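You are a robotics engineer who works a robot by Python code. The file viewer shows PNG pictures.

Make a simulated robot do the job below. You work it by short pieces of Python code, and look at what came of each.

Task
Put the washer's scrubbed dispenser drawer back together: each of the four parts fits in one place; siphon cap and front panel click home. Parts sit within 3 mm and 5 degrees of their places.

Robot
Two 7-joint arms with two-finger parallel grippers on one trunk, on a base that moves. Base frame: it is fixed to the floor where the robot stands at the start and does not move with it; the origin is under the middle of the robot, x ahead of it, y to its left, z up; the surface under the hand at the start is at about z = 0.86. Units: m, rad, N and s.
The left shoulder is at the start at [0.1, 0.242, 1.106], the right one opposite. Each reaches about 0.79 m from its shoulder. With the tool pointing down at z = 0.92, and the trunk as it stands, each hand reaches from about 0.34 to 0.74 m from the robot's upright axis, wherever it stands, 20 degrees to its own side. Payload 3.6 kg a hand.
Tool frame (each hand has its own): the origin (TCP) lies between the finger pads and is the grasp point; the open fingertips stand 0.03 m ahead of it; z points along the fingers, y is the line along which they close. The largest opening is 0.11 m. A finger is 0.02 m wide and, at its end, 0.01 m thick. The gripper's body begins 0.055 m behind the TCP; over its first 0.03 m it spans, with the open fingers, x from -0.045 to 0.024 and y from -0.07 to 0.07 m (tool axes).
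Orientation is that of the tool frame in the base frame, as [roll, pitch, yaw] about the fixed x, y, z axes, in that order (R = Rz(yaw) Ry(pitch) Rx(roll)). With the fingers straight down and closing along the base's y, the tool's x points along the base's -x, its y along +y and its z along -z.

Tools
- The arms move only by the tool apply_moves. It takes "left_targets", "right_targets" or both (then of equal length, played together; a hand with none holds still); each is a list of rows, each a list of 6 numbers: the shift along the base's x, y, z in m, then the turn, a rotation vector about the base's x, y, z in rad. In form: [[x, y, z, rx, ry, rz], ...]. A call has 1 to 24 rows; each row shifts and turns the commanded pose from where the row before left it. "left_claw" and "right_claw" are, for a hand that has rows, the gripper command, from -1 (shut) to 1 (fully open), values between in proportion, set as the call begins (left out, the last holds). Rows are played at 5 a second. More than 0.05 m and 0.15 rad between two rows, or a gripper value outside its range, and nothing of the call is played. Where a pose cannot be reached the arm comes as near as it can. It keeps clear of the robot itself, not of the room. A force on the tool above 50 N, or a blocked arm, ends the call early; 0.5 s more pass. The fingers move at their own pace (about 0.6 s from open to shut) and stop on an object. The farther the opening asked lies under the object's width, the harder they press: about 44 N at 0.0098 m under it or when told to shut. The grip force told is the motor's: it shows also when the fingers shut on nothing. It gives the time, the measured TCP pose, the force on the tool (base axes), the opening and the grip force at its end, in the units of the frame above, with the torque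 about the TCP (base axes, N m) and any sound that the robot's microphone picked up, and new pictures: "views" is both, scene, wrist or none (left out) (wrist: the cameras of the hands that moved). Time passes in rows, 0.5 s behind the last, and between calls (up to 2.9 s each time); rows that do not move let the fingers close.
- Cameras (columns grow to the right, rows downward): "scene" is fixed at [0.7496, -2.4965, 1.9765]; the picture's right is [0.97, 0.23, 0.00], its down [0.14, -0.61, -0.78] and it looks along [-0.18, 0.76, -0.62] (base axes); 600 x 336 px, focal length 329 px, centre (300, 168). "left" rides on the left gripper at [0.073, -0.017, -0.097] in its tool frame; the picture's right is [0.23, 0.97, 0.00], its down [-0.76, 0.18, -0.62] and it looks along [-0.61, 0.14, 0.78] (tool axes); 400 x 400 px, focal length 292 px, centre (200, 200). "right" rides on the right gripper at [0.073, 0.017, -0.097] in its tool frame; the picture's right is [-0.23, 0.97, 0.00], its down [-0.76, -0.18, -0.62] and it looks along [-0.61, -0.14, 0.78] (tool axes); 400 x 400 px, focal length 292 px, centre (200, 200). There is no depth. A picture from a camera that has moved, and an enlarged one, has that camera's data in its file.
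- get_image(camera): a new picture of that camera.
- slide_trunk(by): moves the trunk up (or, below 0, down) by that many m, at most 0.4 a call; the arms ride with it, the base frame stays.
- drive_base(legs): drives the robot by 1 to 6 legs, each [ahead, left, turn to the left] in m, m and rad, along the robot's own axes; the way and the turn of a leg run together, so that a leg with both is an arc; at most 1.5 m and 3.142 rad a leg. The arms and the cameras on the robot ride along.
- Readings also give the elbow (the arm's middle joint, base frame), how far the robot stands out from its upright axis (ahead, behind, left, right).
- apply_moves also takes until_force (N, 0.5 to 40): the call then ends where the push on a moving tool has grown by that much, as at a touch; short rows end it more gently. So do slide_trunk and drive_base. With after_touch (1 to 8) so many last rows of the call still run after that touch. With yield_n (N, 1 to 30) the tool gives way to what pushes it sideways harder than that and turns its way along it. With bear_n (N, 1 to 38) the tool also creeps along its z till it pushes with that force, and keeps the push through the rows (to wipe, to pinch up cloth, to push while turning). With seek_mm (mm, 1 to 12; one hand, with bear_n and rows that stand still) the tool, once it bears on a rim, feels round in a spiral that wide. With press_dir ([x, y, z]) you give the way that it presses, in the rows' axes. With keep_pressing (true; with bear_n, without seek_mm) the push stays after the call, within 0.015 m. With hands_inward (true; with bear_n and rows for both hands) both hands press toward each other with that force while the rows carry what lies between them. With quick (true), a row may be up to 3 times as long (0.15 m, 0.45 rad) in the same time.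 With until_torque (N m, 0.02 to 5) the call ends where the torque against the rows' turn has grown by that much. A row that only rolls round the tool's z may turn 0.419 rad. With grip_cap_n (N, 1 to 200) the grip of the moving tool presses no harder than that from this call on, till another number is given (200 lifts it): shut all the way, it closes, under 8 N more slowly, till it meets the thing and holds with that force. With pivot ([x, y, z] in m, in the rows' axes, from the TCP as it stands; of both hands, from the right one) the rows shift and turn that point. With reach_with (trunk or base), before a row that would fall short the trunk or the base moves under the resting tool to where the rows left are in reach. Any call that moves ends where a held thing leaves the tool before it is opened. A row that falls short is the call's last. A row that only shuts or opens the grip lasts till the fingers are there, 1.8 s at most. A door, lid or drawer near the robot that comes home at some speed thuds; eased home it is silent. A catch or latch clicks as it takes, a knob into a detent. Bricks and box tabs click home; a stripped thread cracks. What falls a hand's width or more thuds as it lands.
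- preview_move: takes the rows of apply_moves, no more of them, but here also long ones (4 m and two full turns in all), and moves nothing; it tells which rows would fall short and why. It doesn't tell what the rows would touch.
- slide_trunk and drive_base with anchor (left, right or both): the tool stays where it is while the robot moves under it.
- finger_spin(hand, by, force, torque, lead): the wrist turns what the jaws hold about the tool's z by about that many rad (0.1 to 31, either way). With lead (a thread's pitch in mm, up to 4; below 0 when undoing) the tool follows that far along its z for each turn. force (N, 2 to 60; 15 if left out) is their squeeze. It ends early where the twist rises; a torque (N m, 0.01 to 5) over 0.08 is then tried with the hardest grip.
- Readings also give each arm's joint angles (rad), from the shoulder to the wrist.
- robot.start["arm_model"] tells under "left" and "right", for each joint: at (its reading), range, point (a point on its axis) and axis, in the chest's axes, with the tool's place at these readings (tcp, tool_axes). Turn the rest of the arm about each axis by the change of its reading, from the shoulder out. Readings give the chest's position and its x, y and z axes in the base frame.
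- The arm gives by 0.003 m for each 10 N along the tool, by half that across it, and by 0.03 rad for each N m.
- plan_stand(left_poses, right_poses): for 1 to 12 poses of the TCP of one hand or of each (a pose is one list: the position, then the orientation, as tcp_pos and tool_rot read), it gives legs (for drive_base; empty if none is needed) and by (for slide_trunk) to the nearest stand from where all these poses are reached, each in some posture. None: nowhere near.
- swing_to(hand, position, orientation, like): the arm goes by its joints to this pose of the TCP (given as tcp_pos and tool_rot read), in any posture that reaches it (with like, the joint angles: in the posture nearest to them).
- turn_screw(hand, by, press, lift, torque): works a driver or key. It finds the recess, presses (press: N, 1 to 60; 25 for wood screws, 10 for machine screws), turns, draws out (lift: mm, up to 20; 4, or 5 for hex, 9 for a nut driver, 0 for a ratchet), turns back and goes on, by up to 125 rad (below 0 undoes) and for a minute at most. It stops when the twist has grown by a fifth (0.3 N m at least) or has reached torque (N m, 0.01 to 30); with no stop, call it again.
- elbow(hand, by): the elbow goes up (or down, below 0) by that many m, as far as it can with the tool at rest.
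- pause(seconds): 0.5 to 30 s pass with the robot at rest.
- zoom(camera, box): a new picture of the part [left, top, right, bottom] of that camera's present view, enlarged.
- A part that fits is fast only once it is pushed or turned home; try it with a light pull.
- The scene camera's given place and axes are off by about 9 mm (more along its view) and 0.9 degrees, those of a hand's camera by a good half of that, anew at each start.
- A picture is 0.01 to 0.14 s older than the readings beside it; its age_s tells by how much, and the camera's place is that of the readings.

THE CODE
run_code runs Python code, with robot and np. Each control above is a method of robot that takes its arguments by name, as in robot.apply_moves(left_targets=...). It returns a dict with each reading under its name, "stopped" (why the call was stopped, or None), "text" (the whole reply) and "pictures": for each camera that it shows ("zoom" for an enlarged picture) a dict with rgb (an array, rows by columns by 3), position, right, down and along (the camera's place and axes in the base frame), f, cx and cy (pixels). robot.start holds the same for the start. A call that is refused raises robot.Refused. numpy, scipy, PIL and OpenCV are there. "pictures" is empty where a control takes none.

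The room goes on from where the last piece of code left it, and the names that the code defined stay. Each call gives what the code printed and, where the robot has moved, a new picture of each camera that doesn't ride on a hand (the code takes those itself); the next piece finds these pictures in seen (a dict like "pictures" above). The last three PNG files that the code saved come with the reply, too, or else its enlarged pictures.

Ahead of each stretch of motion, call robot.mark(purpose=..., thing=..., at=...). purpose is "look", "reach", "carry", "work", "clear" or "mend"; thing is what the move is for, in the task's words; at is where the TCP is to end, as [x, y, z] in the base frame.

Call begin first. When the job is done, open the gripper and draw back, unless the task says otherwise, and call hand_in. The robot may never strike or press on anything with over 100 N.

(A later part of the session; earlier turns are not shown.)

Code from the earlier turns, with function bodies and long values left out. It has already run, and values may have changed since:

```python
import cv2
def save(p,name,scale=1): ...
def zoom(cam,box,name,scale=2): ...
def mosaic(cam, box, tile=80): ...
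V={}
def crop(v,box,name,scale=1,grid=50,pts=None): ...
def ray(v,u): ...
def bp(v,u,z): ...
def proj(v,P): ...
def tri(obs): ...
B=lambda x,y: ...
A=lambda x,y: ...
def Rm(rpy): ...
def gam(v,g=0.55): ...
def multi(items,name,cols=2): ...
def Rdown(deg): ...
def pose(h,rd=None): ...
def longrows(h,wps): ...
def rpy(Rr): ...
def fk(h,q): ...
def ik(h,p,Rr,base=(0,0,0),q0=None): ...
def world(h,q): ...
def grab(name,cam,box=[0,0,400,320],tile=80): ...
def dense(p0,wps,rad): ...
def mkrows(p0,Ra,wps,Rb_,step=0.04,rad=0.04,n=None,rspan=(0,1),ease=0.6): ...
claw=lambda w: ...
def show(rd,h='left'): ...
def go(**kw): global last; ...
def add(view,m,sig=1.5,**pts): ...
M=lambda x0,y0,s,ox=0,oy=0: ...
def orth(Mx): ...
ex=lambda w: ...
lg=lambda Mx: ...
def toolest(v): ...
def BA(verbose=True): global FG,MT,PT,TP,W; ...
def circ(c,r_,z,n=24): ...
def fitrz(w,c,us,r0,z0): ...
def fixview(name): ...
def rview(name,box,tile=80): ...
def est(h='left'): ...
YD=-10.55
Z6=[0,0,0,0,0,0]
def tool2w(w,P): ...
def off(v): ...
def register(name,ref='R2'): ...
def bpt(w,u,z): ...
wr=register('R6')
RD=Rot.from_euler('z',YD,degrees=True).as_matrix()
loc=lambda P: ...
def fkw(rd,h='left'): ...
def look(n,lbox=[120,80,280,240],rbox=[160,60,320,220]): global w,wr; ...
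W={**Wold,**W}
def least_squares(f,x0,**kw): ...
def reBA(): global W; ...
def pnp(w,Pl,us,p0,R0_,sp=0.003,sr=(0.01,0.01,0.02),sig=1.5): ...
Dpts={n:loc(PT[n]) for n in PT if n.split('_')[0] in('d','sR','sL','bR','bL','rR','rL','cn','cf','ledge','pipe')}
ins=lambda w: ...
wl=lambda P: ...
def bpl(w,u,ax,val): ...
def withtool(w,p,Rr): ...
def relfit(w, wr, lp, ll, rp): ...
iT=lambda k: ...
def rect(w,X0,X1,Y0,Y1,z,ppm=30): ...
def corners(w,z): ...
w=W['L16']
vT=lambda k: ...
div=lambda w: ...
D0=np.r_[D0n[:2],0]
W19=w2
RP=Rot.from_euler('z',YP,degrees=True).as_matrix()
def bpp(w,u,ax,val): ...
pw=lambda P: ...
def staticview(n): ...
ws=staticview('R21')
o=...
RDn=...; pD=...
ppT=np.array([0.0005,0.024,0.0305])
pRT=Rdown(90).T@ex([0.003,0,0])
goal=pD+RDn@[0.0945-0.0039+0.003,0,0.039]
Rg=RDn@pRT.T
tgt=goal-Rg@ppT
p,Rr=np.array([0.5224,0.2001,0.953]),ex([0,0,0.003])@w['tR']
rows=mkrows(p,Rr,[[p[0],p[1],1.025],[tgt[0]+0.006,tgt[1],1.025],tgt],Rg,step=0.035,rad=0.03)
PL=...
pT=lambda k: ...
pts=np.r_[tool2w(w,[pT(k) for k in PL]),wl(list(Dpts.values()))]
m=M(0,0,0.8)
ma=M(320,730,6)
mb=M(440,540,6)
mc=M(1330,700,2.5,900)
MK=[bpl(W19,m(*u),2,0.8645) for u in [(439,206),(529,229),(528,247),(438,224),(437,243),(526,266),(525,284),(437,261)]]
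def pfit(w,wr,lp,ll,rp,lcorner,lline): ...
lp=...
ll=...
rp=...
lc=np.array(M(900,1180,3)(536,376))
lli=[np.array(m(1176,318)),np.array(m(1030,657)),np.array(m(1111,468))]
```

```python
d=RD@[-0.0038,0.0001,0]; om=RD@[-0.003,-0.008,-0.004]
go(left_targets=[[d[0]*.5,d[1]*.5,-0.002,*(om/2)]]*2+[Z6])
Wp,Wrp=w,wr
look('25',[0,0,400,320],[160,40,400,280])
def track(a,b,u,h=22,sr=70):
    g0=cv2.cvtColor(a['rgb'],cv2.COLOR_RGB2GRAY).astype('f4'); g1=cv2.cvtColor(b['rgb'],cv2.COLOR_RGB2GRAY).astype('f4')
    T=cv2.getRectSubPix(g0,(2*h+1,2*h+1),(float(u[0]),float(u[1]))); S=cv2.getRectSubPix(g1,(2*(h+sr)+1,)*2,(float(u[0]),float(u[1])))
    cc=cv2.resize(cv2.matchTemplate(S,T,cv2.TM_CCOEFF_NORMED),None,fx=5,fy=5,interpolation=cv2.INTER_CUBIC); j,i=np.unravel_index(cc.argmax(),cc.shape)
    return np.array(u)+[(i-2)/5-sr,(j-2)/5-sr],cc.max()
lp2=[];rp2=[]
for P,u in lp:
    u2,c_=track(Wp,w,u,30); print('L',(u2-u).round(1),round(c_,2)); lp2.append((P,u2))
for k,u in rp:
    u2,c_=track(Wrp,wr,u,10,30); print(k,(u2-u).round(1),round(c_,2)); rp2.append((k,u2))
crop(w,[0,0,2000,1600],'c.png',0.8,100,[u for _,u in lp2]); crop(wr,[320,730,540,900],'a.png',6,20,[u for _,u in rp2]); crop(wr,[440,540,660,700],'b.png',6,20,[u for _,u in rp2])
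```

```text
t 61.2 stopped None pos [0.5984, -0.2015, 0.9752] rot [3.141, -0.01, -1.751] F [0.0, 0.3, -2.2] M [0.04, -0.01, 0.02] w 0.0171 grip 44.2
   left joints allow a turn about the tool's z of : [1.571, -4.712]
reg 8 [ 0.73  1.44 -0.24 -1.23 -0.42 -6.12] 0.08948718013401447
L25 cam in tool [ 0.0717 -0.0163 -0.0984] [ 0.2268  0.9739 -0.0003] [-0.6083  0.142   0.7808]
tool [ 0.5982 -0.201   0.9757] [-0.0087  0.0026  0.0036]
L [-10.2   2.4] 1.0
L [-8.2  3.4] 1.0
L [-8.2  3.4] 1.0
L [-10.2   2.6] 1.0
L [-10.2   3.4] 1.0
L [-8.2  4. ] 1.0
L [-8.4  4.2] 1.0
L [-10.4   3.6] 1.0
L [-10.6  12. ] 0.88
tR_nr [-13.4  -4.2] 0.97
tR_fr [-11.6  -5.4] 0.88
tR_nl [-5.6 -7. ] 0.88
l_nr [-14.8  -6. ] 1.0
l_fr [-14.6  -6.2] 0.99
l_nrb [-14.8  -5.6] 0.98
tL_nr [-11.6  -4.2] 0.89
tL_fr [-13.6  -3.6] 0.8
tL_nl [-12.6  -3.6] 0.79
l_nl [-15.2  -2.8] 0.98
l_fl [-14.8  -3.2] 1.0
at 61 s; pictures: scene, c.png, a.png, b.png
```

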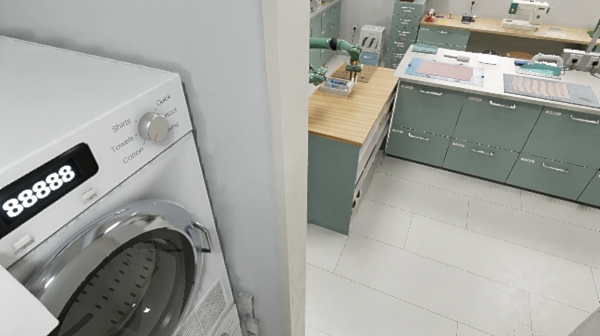

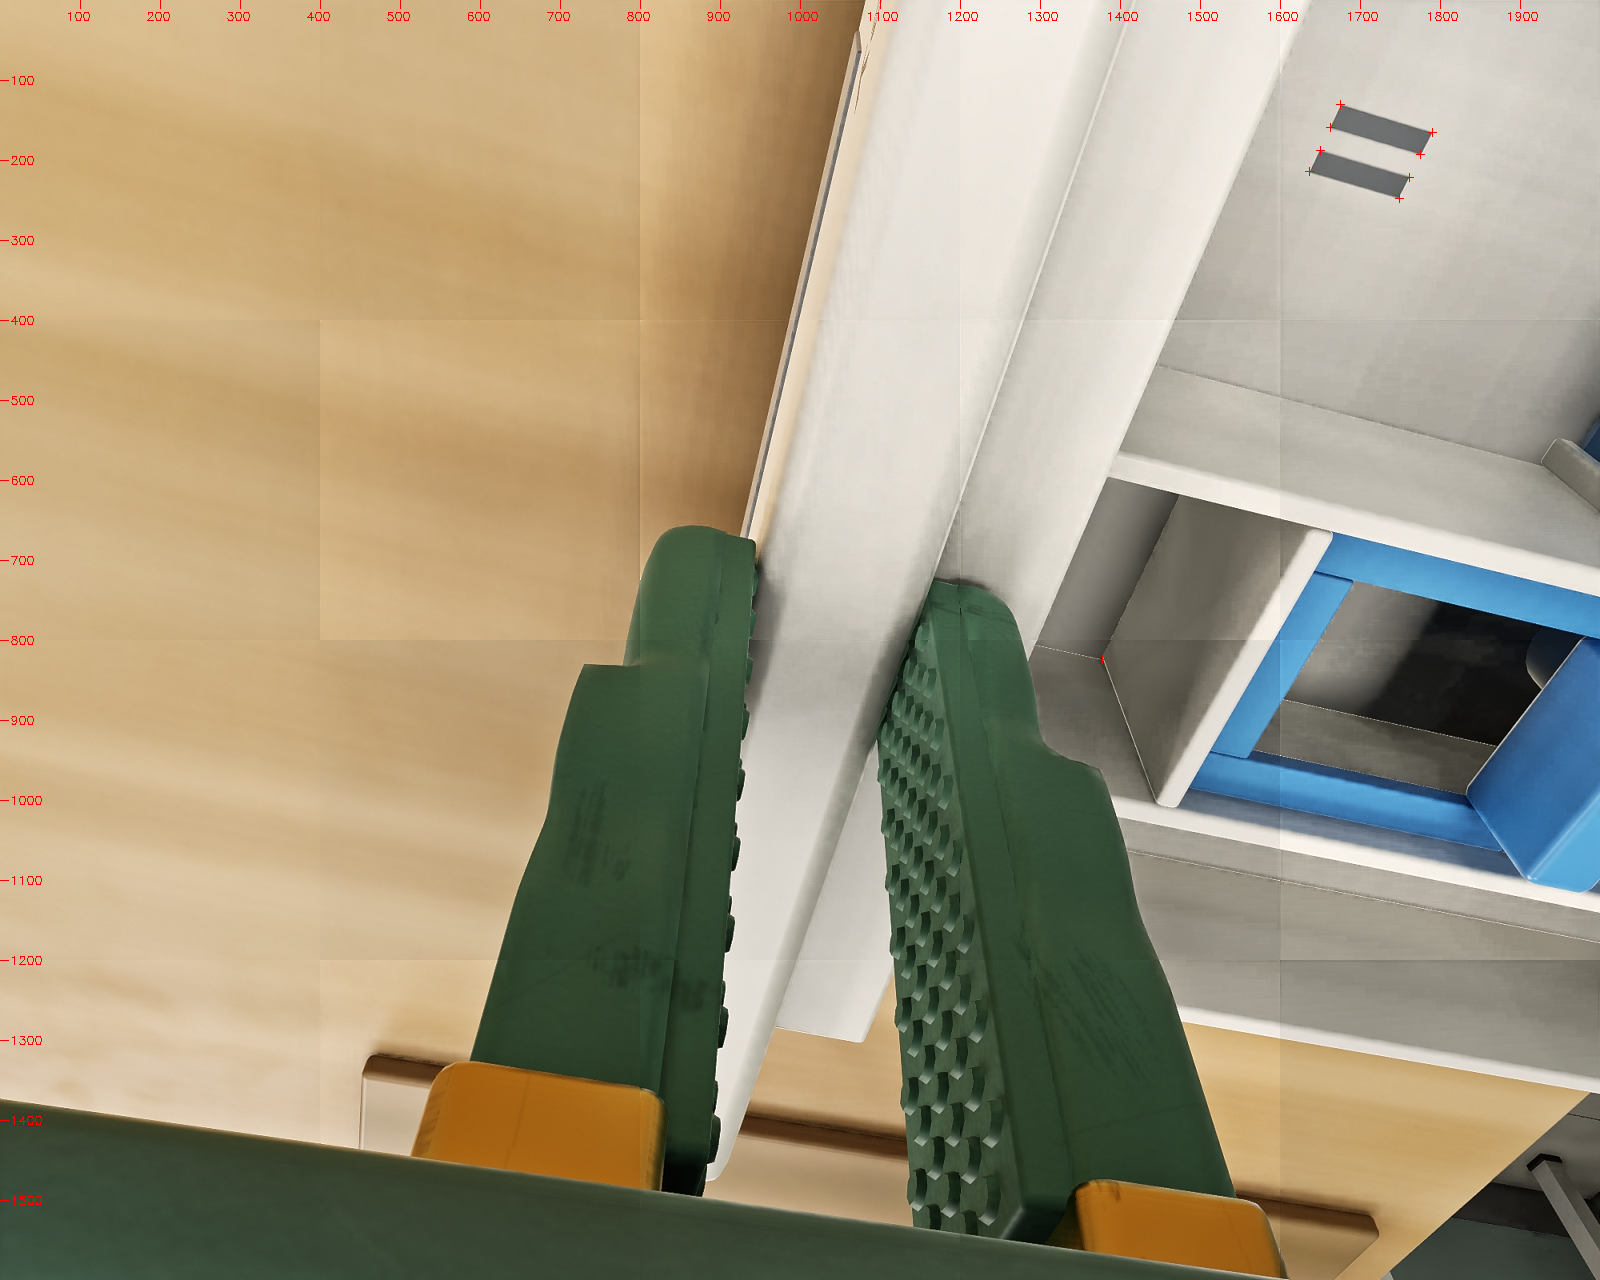

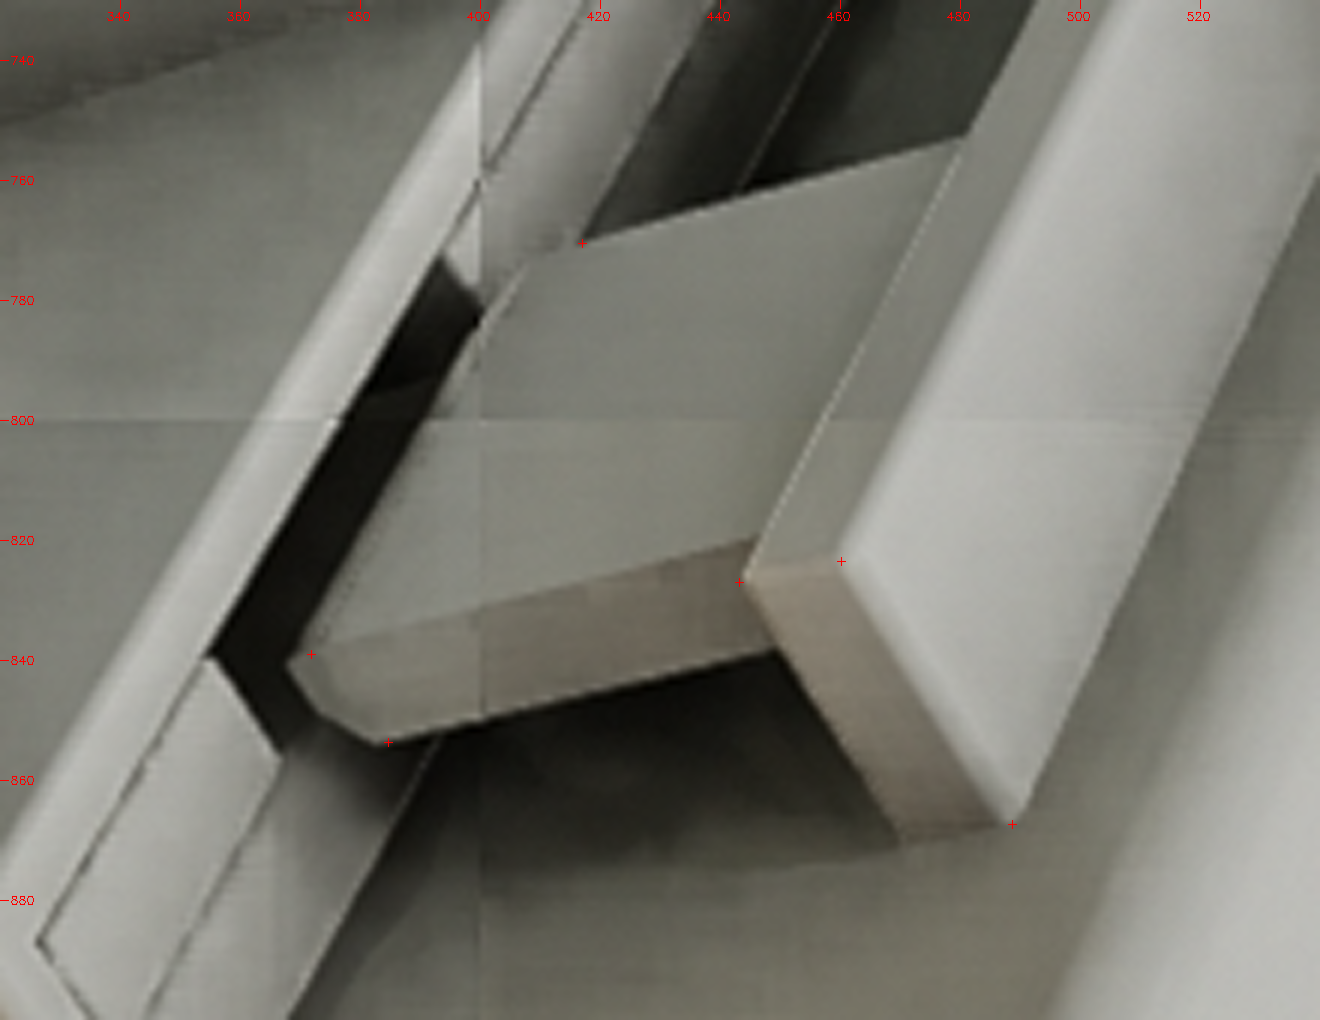

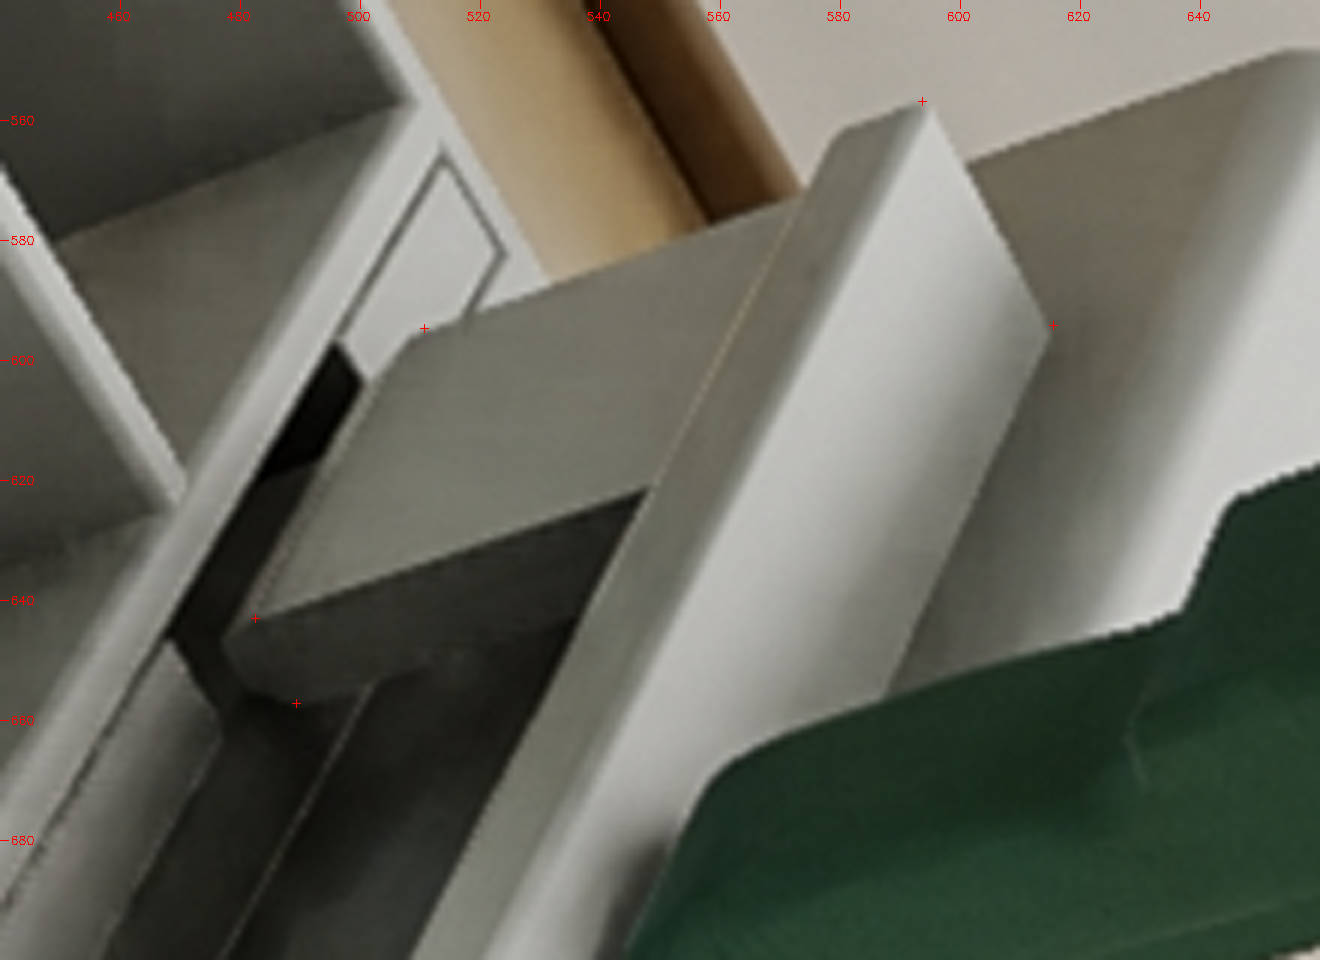

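```python
rp3=[('tR_nr',ma(310,650)),('tR_fr',ma(378,745)),('tR_nl',ma(533,258)),('tL_nr',mb(243,623)),('tL_fr',mb(296,705)),('tL_nl',mb(416,335))]+[x for x in rp2 if x[0][0]=='l']
ll=[(m(1108,477),1,-.0102,.9095),(m(1590,595),1,-.0102,.9095),(m(1119,816),1,.0447,.9095),(m(1595,912),1,.0447,.9095),(m(1181,799),0,.045,.9095),(m(1331,543),0,.045,.9095),(m(1186,1022),1,.0898,.9095),(m(1586,1092),1,.0898,.9095)]
w2,pp,Rp=pfit(w,wr,lp2,ll,rp3,lc,lli)
```

```text
[ 3.7   0.14 -0.39  0.67  0.89 -0.31  1.07  0.22 -0.25 -6.13 -2.28  0.56 -0.6   0.05] 
 [ 0.1  0.3 -0.4  0.3  0.4  0.  -0.1 -0.  -0.5 -0.5 -0.1  0.1 -0.2  0.1  0.5 -0.4 -0.5 -0.6 -0.1 -0.4 -0.6 -0.1  1.1  0.3 -0.2  0.2  1.3  0.6 -1.2 -1.8  0.3
  1.1  1.3  0.7 -0.2 -0.7 -1.3  1.   0.9 -0.9  0.7 -0.5 -2.1  1.2  0.8 -1.4  0.2 -0.5  0.2 -1.   0.2  0.3  0.   0.9  0.  -0.4  0.3  0.4 -0.   1.1  0.2 -0.3
 -1.  -0.4  0.1 -1.5  0.1]
tongue centre [ 0.0955 -0.0503  0.9143]
tongue centre [0.0953 0.0497 0.914 ]
rot [-0.0032  0.008   0.0027]
at 61 s; pictures: none, as the robot has not moved
```

```python
d=RD@[-0.0006,0.0001,0]
robot.mark(purpose='carry',thing='front panel',at=[0.598,-0.2015,0.947])
go(left_targets=[[d[0],d[1],-0.0015,0,0,-0.002]]+[[0,0,-0.002,0,0,0]]*3+[[0,0,-0.004,0,0,0]]*4+[[0,0,-0.002,0,0,0]]*5,until_force=6)
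look('26',[0,0,400,320],[160,40,400,280])
crop(w,[0,0,2000,1600],'a.png',0.6,100); crop(wr,[150,400,850,1100],'b.png',2,50)
```

```text
t 64.2 stopped stopped in row 13 (left hand): the force on the tool changed by as much as was asked; the commanded pose now lies on the row's line, as far along as the tool got pos [0.5969, -0.201, 0.947] rot [-3.127, -0.004, -1.755] F [1.3, 1.1, 0.1] M [-0.04, -0.37, 0.05] w 0.0171 grip 44.3
   left joints allow a turn about the tool's z of : [1.571, -4.538]
   heard : snap
   stopped in row 13 (left hand) : the force on the tool changed by as much as was asked; the commanded pose now lies on the row's line, as far along as the tool got
reg 7 [ 0.63  0.89 -0.39 -0.89 -0.05 -3.8 ] 0.09387409751411724
L26 cam in tool [ 0.0723 -0.0163 -0.0989] [ 0.2265  0.9741 -0.0007] [-0.6074  0.1418  0.7817]
tool [ 0.5967 -0.2008  0.9477] [-0.0063 -0.0133 -0.0006]
at 64 s; pictures: scene, a.png, b.png
```

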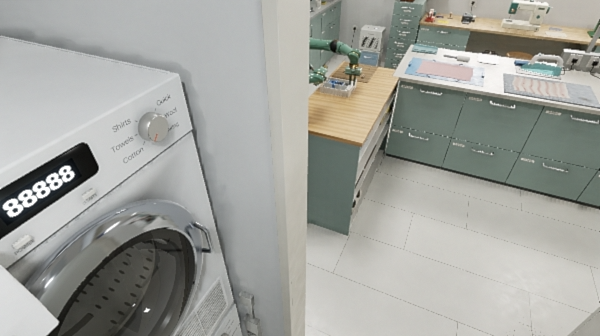

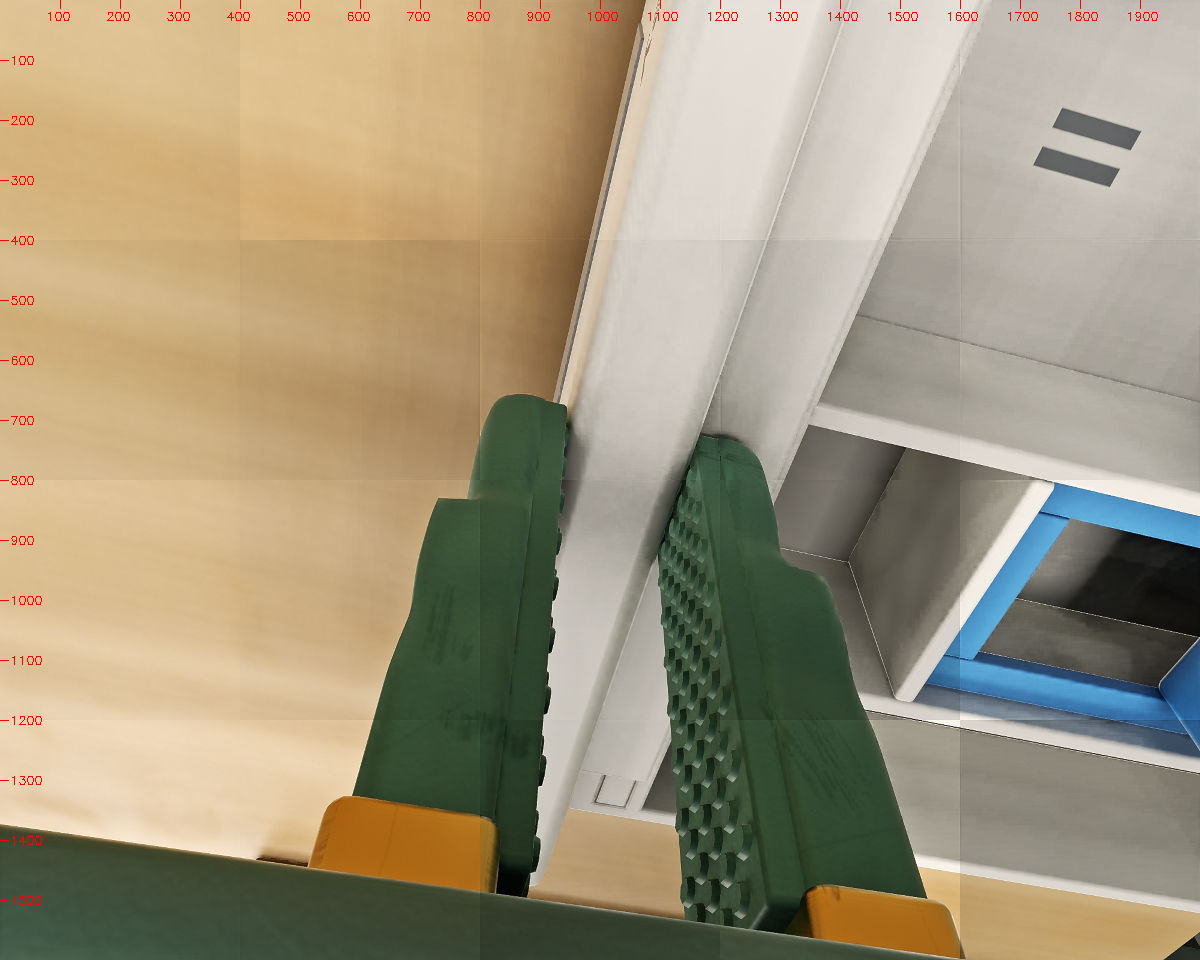

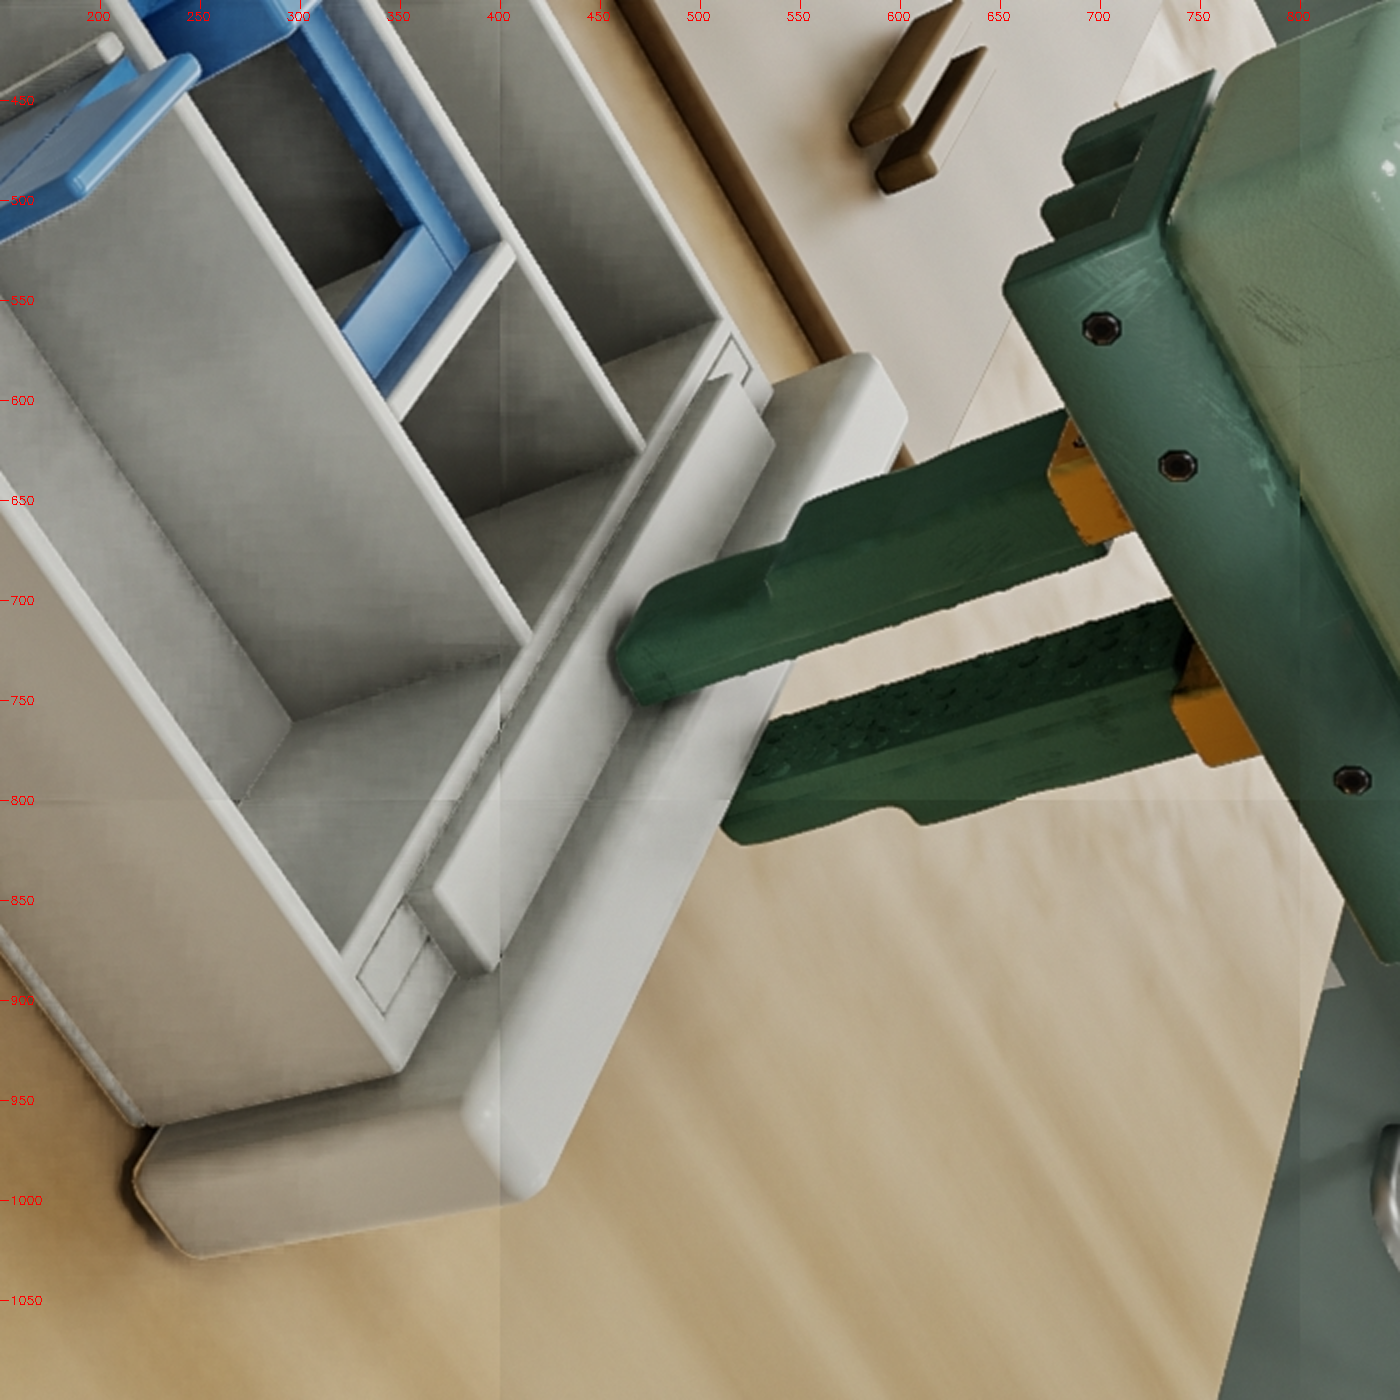

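```python
robot.mark(purpose='work',thing='front panel',at=[0.597,-0.201,0.946])
om=RD@[0,-0.009,0]
go(left_targets=[[0,0,-0.0012,*(om/3)]]*3+[[0,0,-0.0012,0,0,0]]*3,until_force=14)
look('27',[0,0,400,320],[160,40,400,280]); Wp,Wrp=w,wr
robot.mark(purpose='work',thing='front panel',at=[0.597,-0.201,0.949])
go(left_targets=[[0,0,0.0013,0,0,0]]*2+[Z6]*3)
look('28',[0,0,400,320],[160,40,400,280])
multi([(Wrp,[200,500,700,1080],1.6,50),(wr,[200,500,700,1080],1.6,50)],'a.png')
multi([(Wp,[900,700,1900,1550],0.8,50),(w,[900,700,1900,1550],0.8,50)],'b.png')
for u in [(1830,215),(1415,935),(1505,1160),(1020,1335)]: print(track(Wp,w,u,40)[0]-u)
```

```text
t 66.2 stopped stopped in row 6 (left hand): the force on the tool changed by as much as was asked; the commanded pose now lies on the row's line, as far along as the tool got pos [0.5973, -0.2009, 0.9471] rot [-3.132, -0.005, -1.756] F [0.7, -0.8, -0.8] M [-0.05, -0.09, -0.04] w 0.0171 grip 44.3
   left joints allow a turn about the tool's z of : [1.745, -4.538]
   stopped in row 6 (left hand) : the force on the tool changed by as much as was asked; the commanded pose now lies on the row's line, as far along as the tool got
reg 8 [ 0.34  0.73 -0.26 -0.97 -0.21 -2.96] 0.08010188259518713
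L27 cam in tool [ 0.0732 -0.0166 -0.0977] [ 0.2274  0.9738 -0.0002] [-0.6069  0.1418  0.7821]
tool [ 0.5971 -0.2012  0.9472] [-0.0066 -0.0084 -0.0012]
t 67.3 stopped None pos [0.5966, -0.199, 0.9486] rot [-3.127, -0.005, -1.756] F [0.5, 0.0, -4.0] M [-0.06, -0.2, 0.03] w 0.0171 grip 43.6
   left_mean force : [-0.36, 0.06, -3.85]
   right_mean force : [0.19, 0.19, -0.12]
   left joints allow a turn about the tool's z of : [1.745, -4.538]
reg 5 [ 0.48 -0.1  -0.08 -2.57 -0.09 -4.89] 0.031004487213209586
L28 cam in tool [ 0.0743 -0.0167 -0.0972] [ 0.2281  0.9736 -0.0022] [-0.6058  0.1436  0.7826]
tool [ 0.5963 -0.1999  0.9484] [-0.008  -0.0124 -0.0008]
[-1.4 -0.4]
[0. 0.]
[ 0.  -0.2]
[ 0.  -0.2]
at 67 s; pictures: scene, a.png, b.png
```

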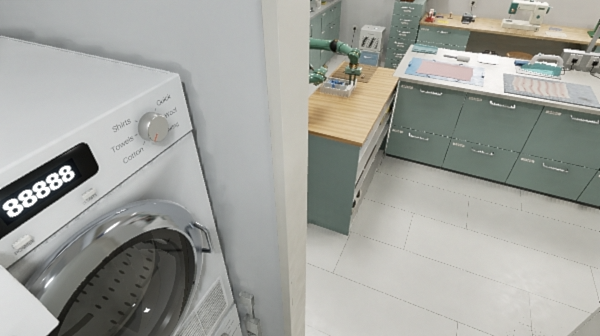

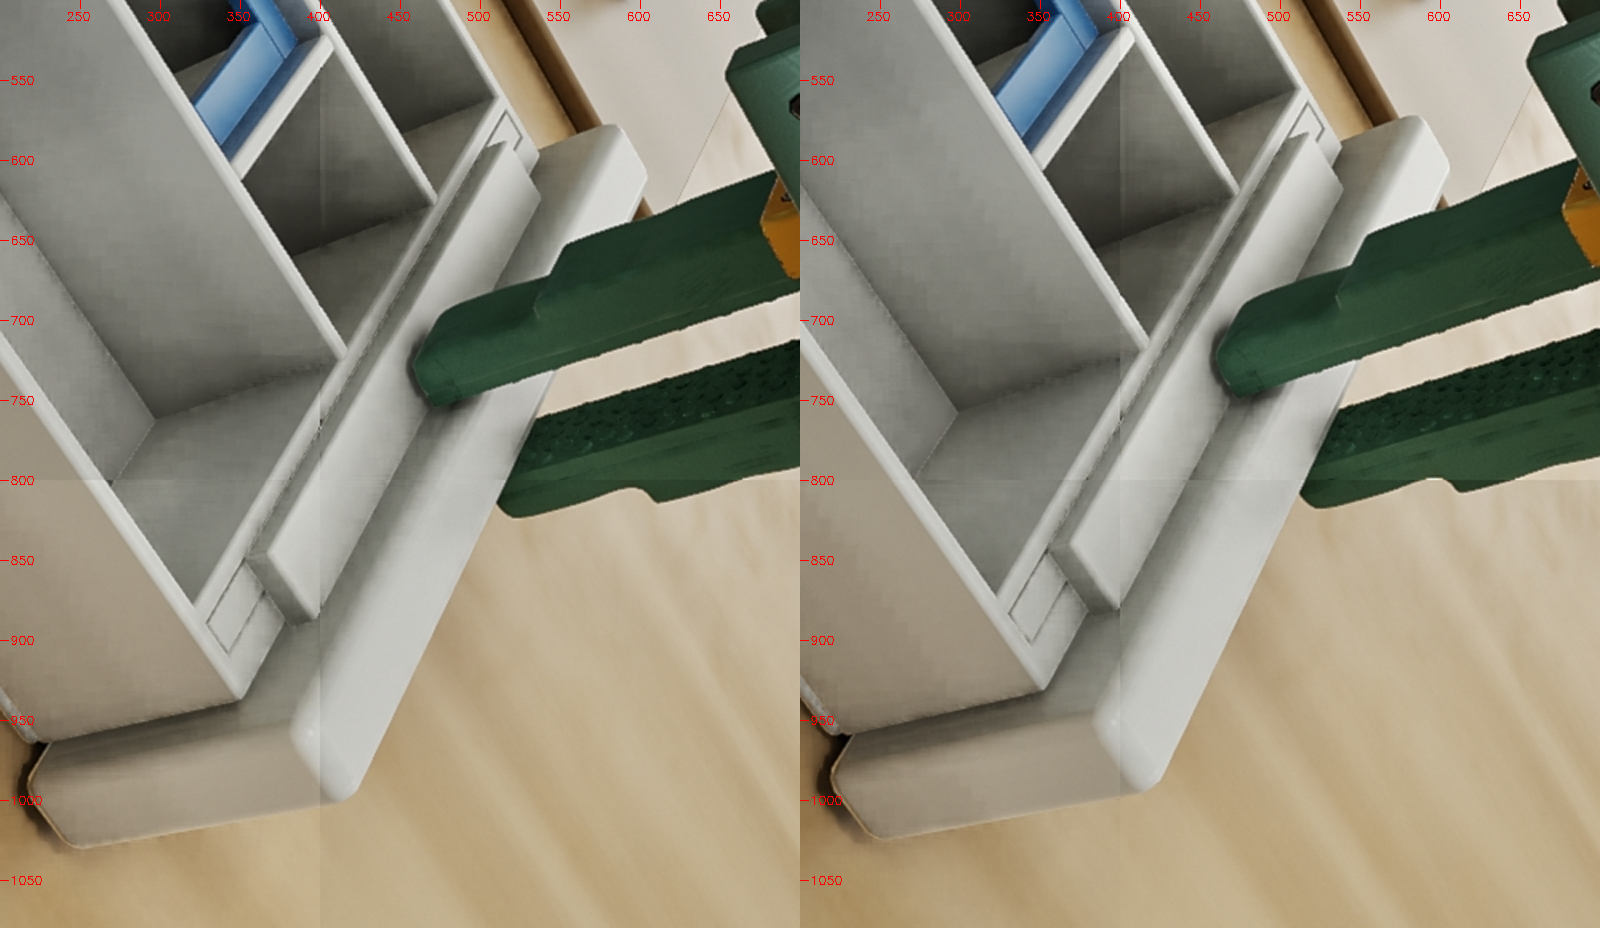

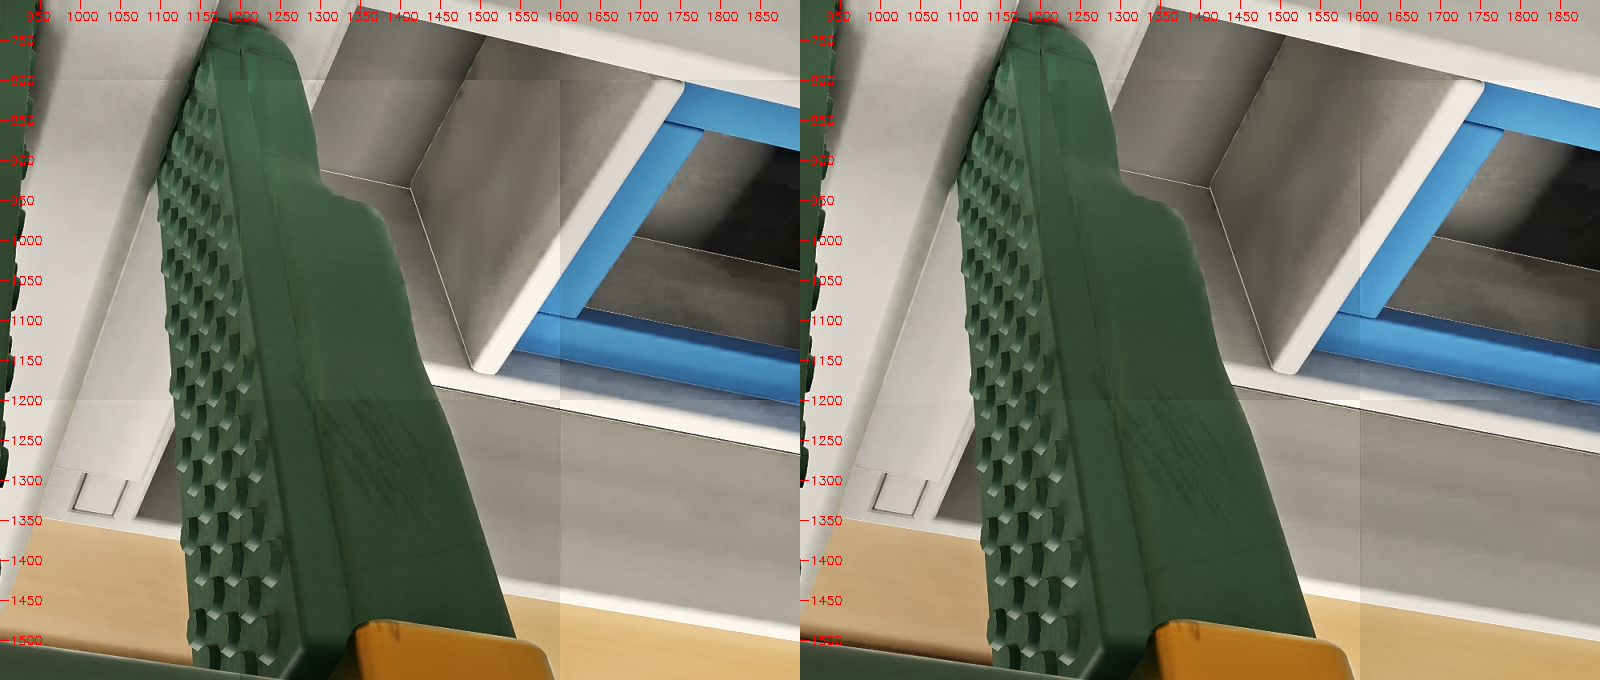

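```python
robot.mark(purpose='work',thing='front panel',at=[0.597,-0.201,0.947])
go(left_targets=[[0,0,-0.0028,0,0,0]])
robot.mark(purpose='clear',thing='front panel',at=[0.47,-0.20,1.12])
p,Rr=est()
rows=mkrows(p,Rr,[[p[0],p[1],1.03],[0.47,-0.20,1.12]],Rr,step=0.04,rad=0.04)
go(left_targets=[Z6]*2+rows,left_claw=1)
look('29',[0,0,400,320],[80,20,320,260])
crop(w,[300,0,1700,1000],'a.png',1.1,100); crop(wr,[0,0,1200,1200],'b.png',1.2,50)
z=robot.zoom(camera='scene',box=[312,50,392,102])['pictures']['zoom']; save(z,'c.png',2)
```

```text
t 67.9 stopped None pos [0.5978, -0.2016, 0.947] rot [-3.133, -0.006, -1.757] F [0.5, 0.0, 1.0] M [0.11, -0.2, -0.05] w 0.0171 grip 44.2
   left joints allow a turn about the tool's z of : [1.745, -4.538]
t 71.0 stopped None pos [0.4701, -0.1998, 1.1193] rot [-3.128, -0.006, -1.758] F [-0.1, 0.7, 0.8] M [0.0, 0.02, 0.02] w 0.1099 grip 0.1
   left joints allow a turn about the tool's z of : [1.92, -4.538]
reg 12 [ 3.47 -0.74 -0.14 -0.67  2.97  1.9 ] 0.3075518502954253
L29 cam in tool [ 0.0718 -0.0179 -0.0968] [0.2304 0.9731 0.0004] [-0.6077  0.1437  0.7811]
tool [ 0.4706 -0.1995  1.119 ] [-0.0076 -0.0124 -0.0015]
at 71 s; pictures: scene, a.png, b.png, c.png
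```

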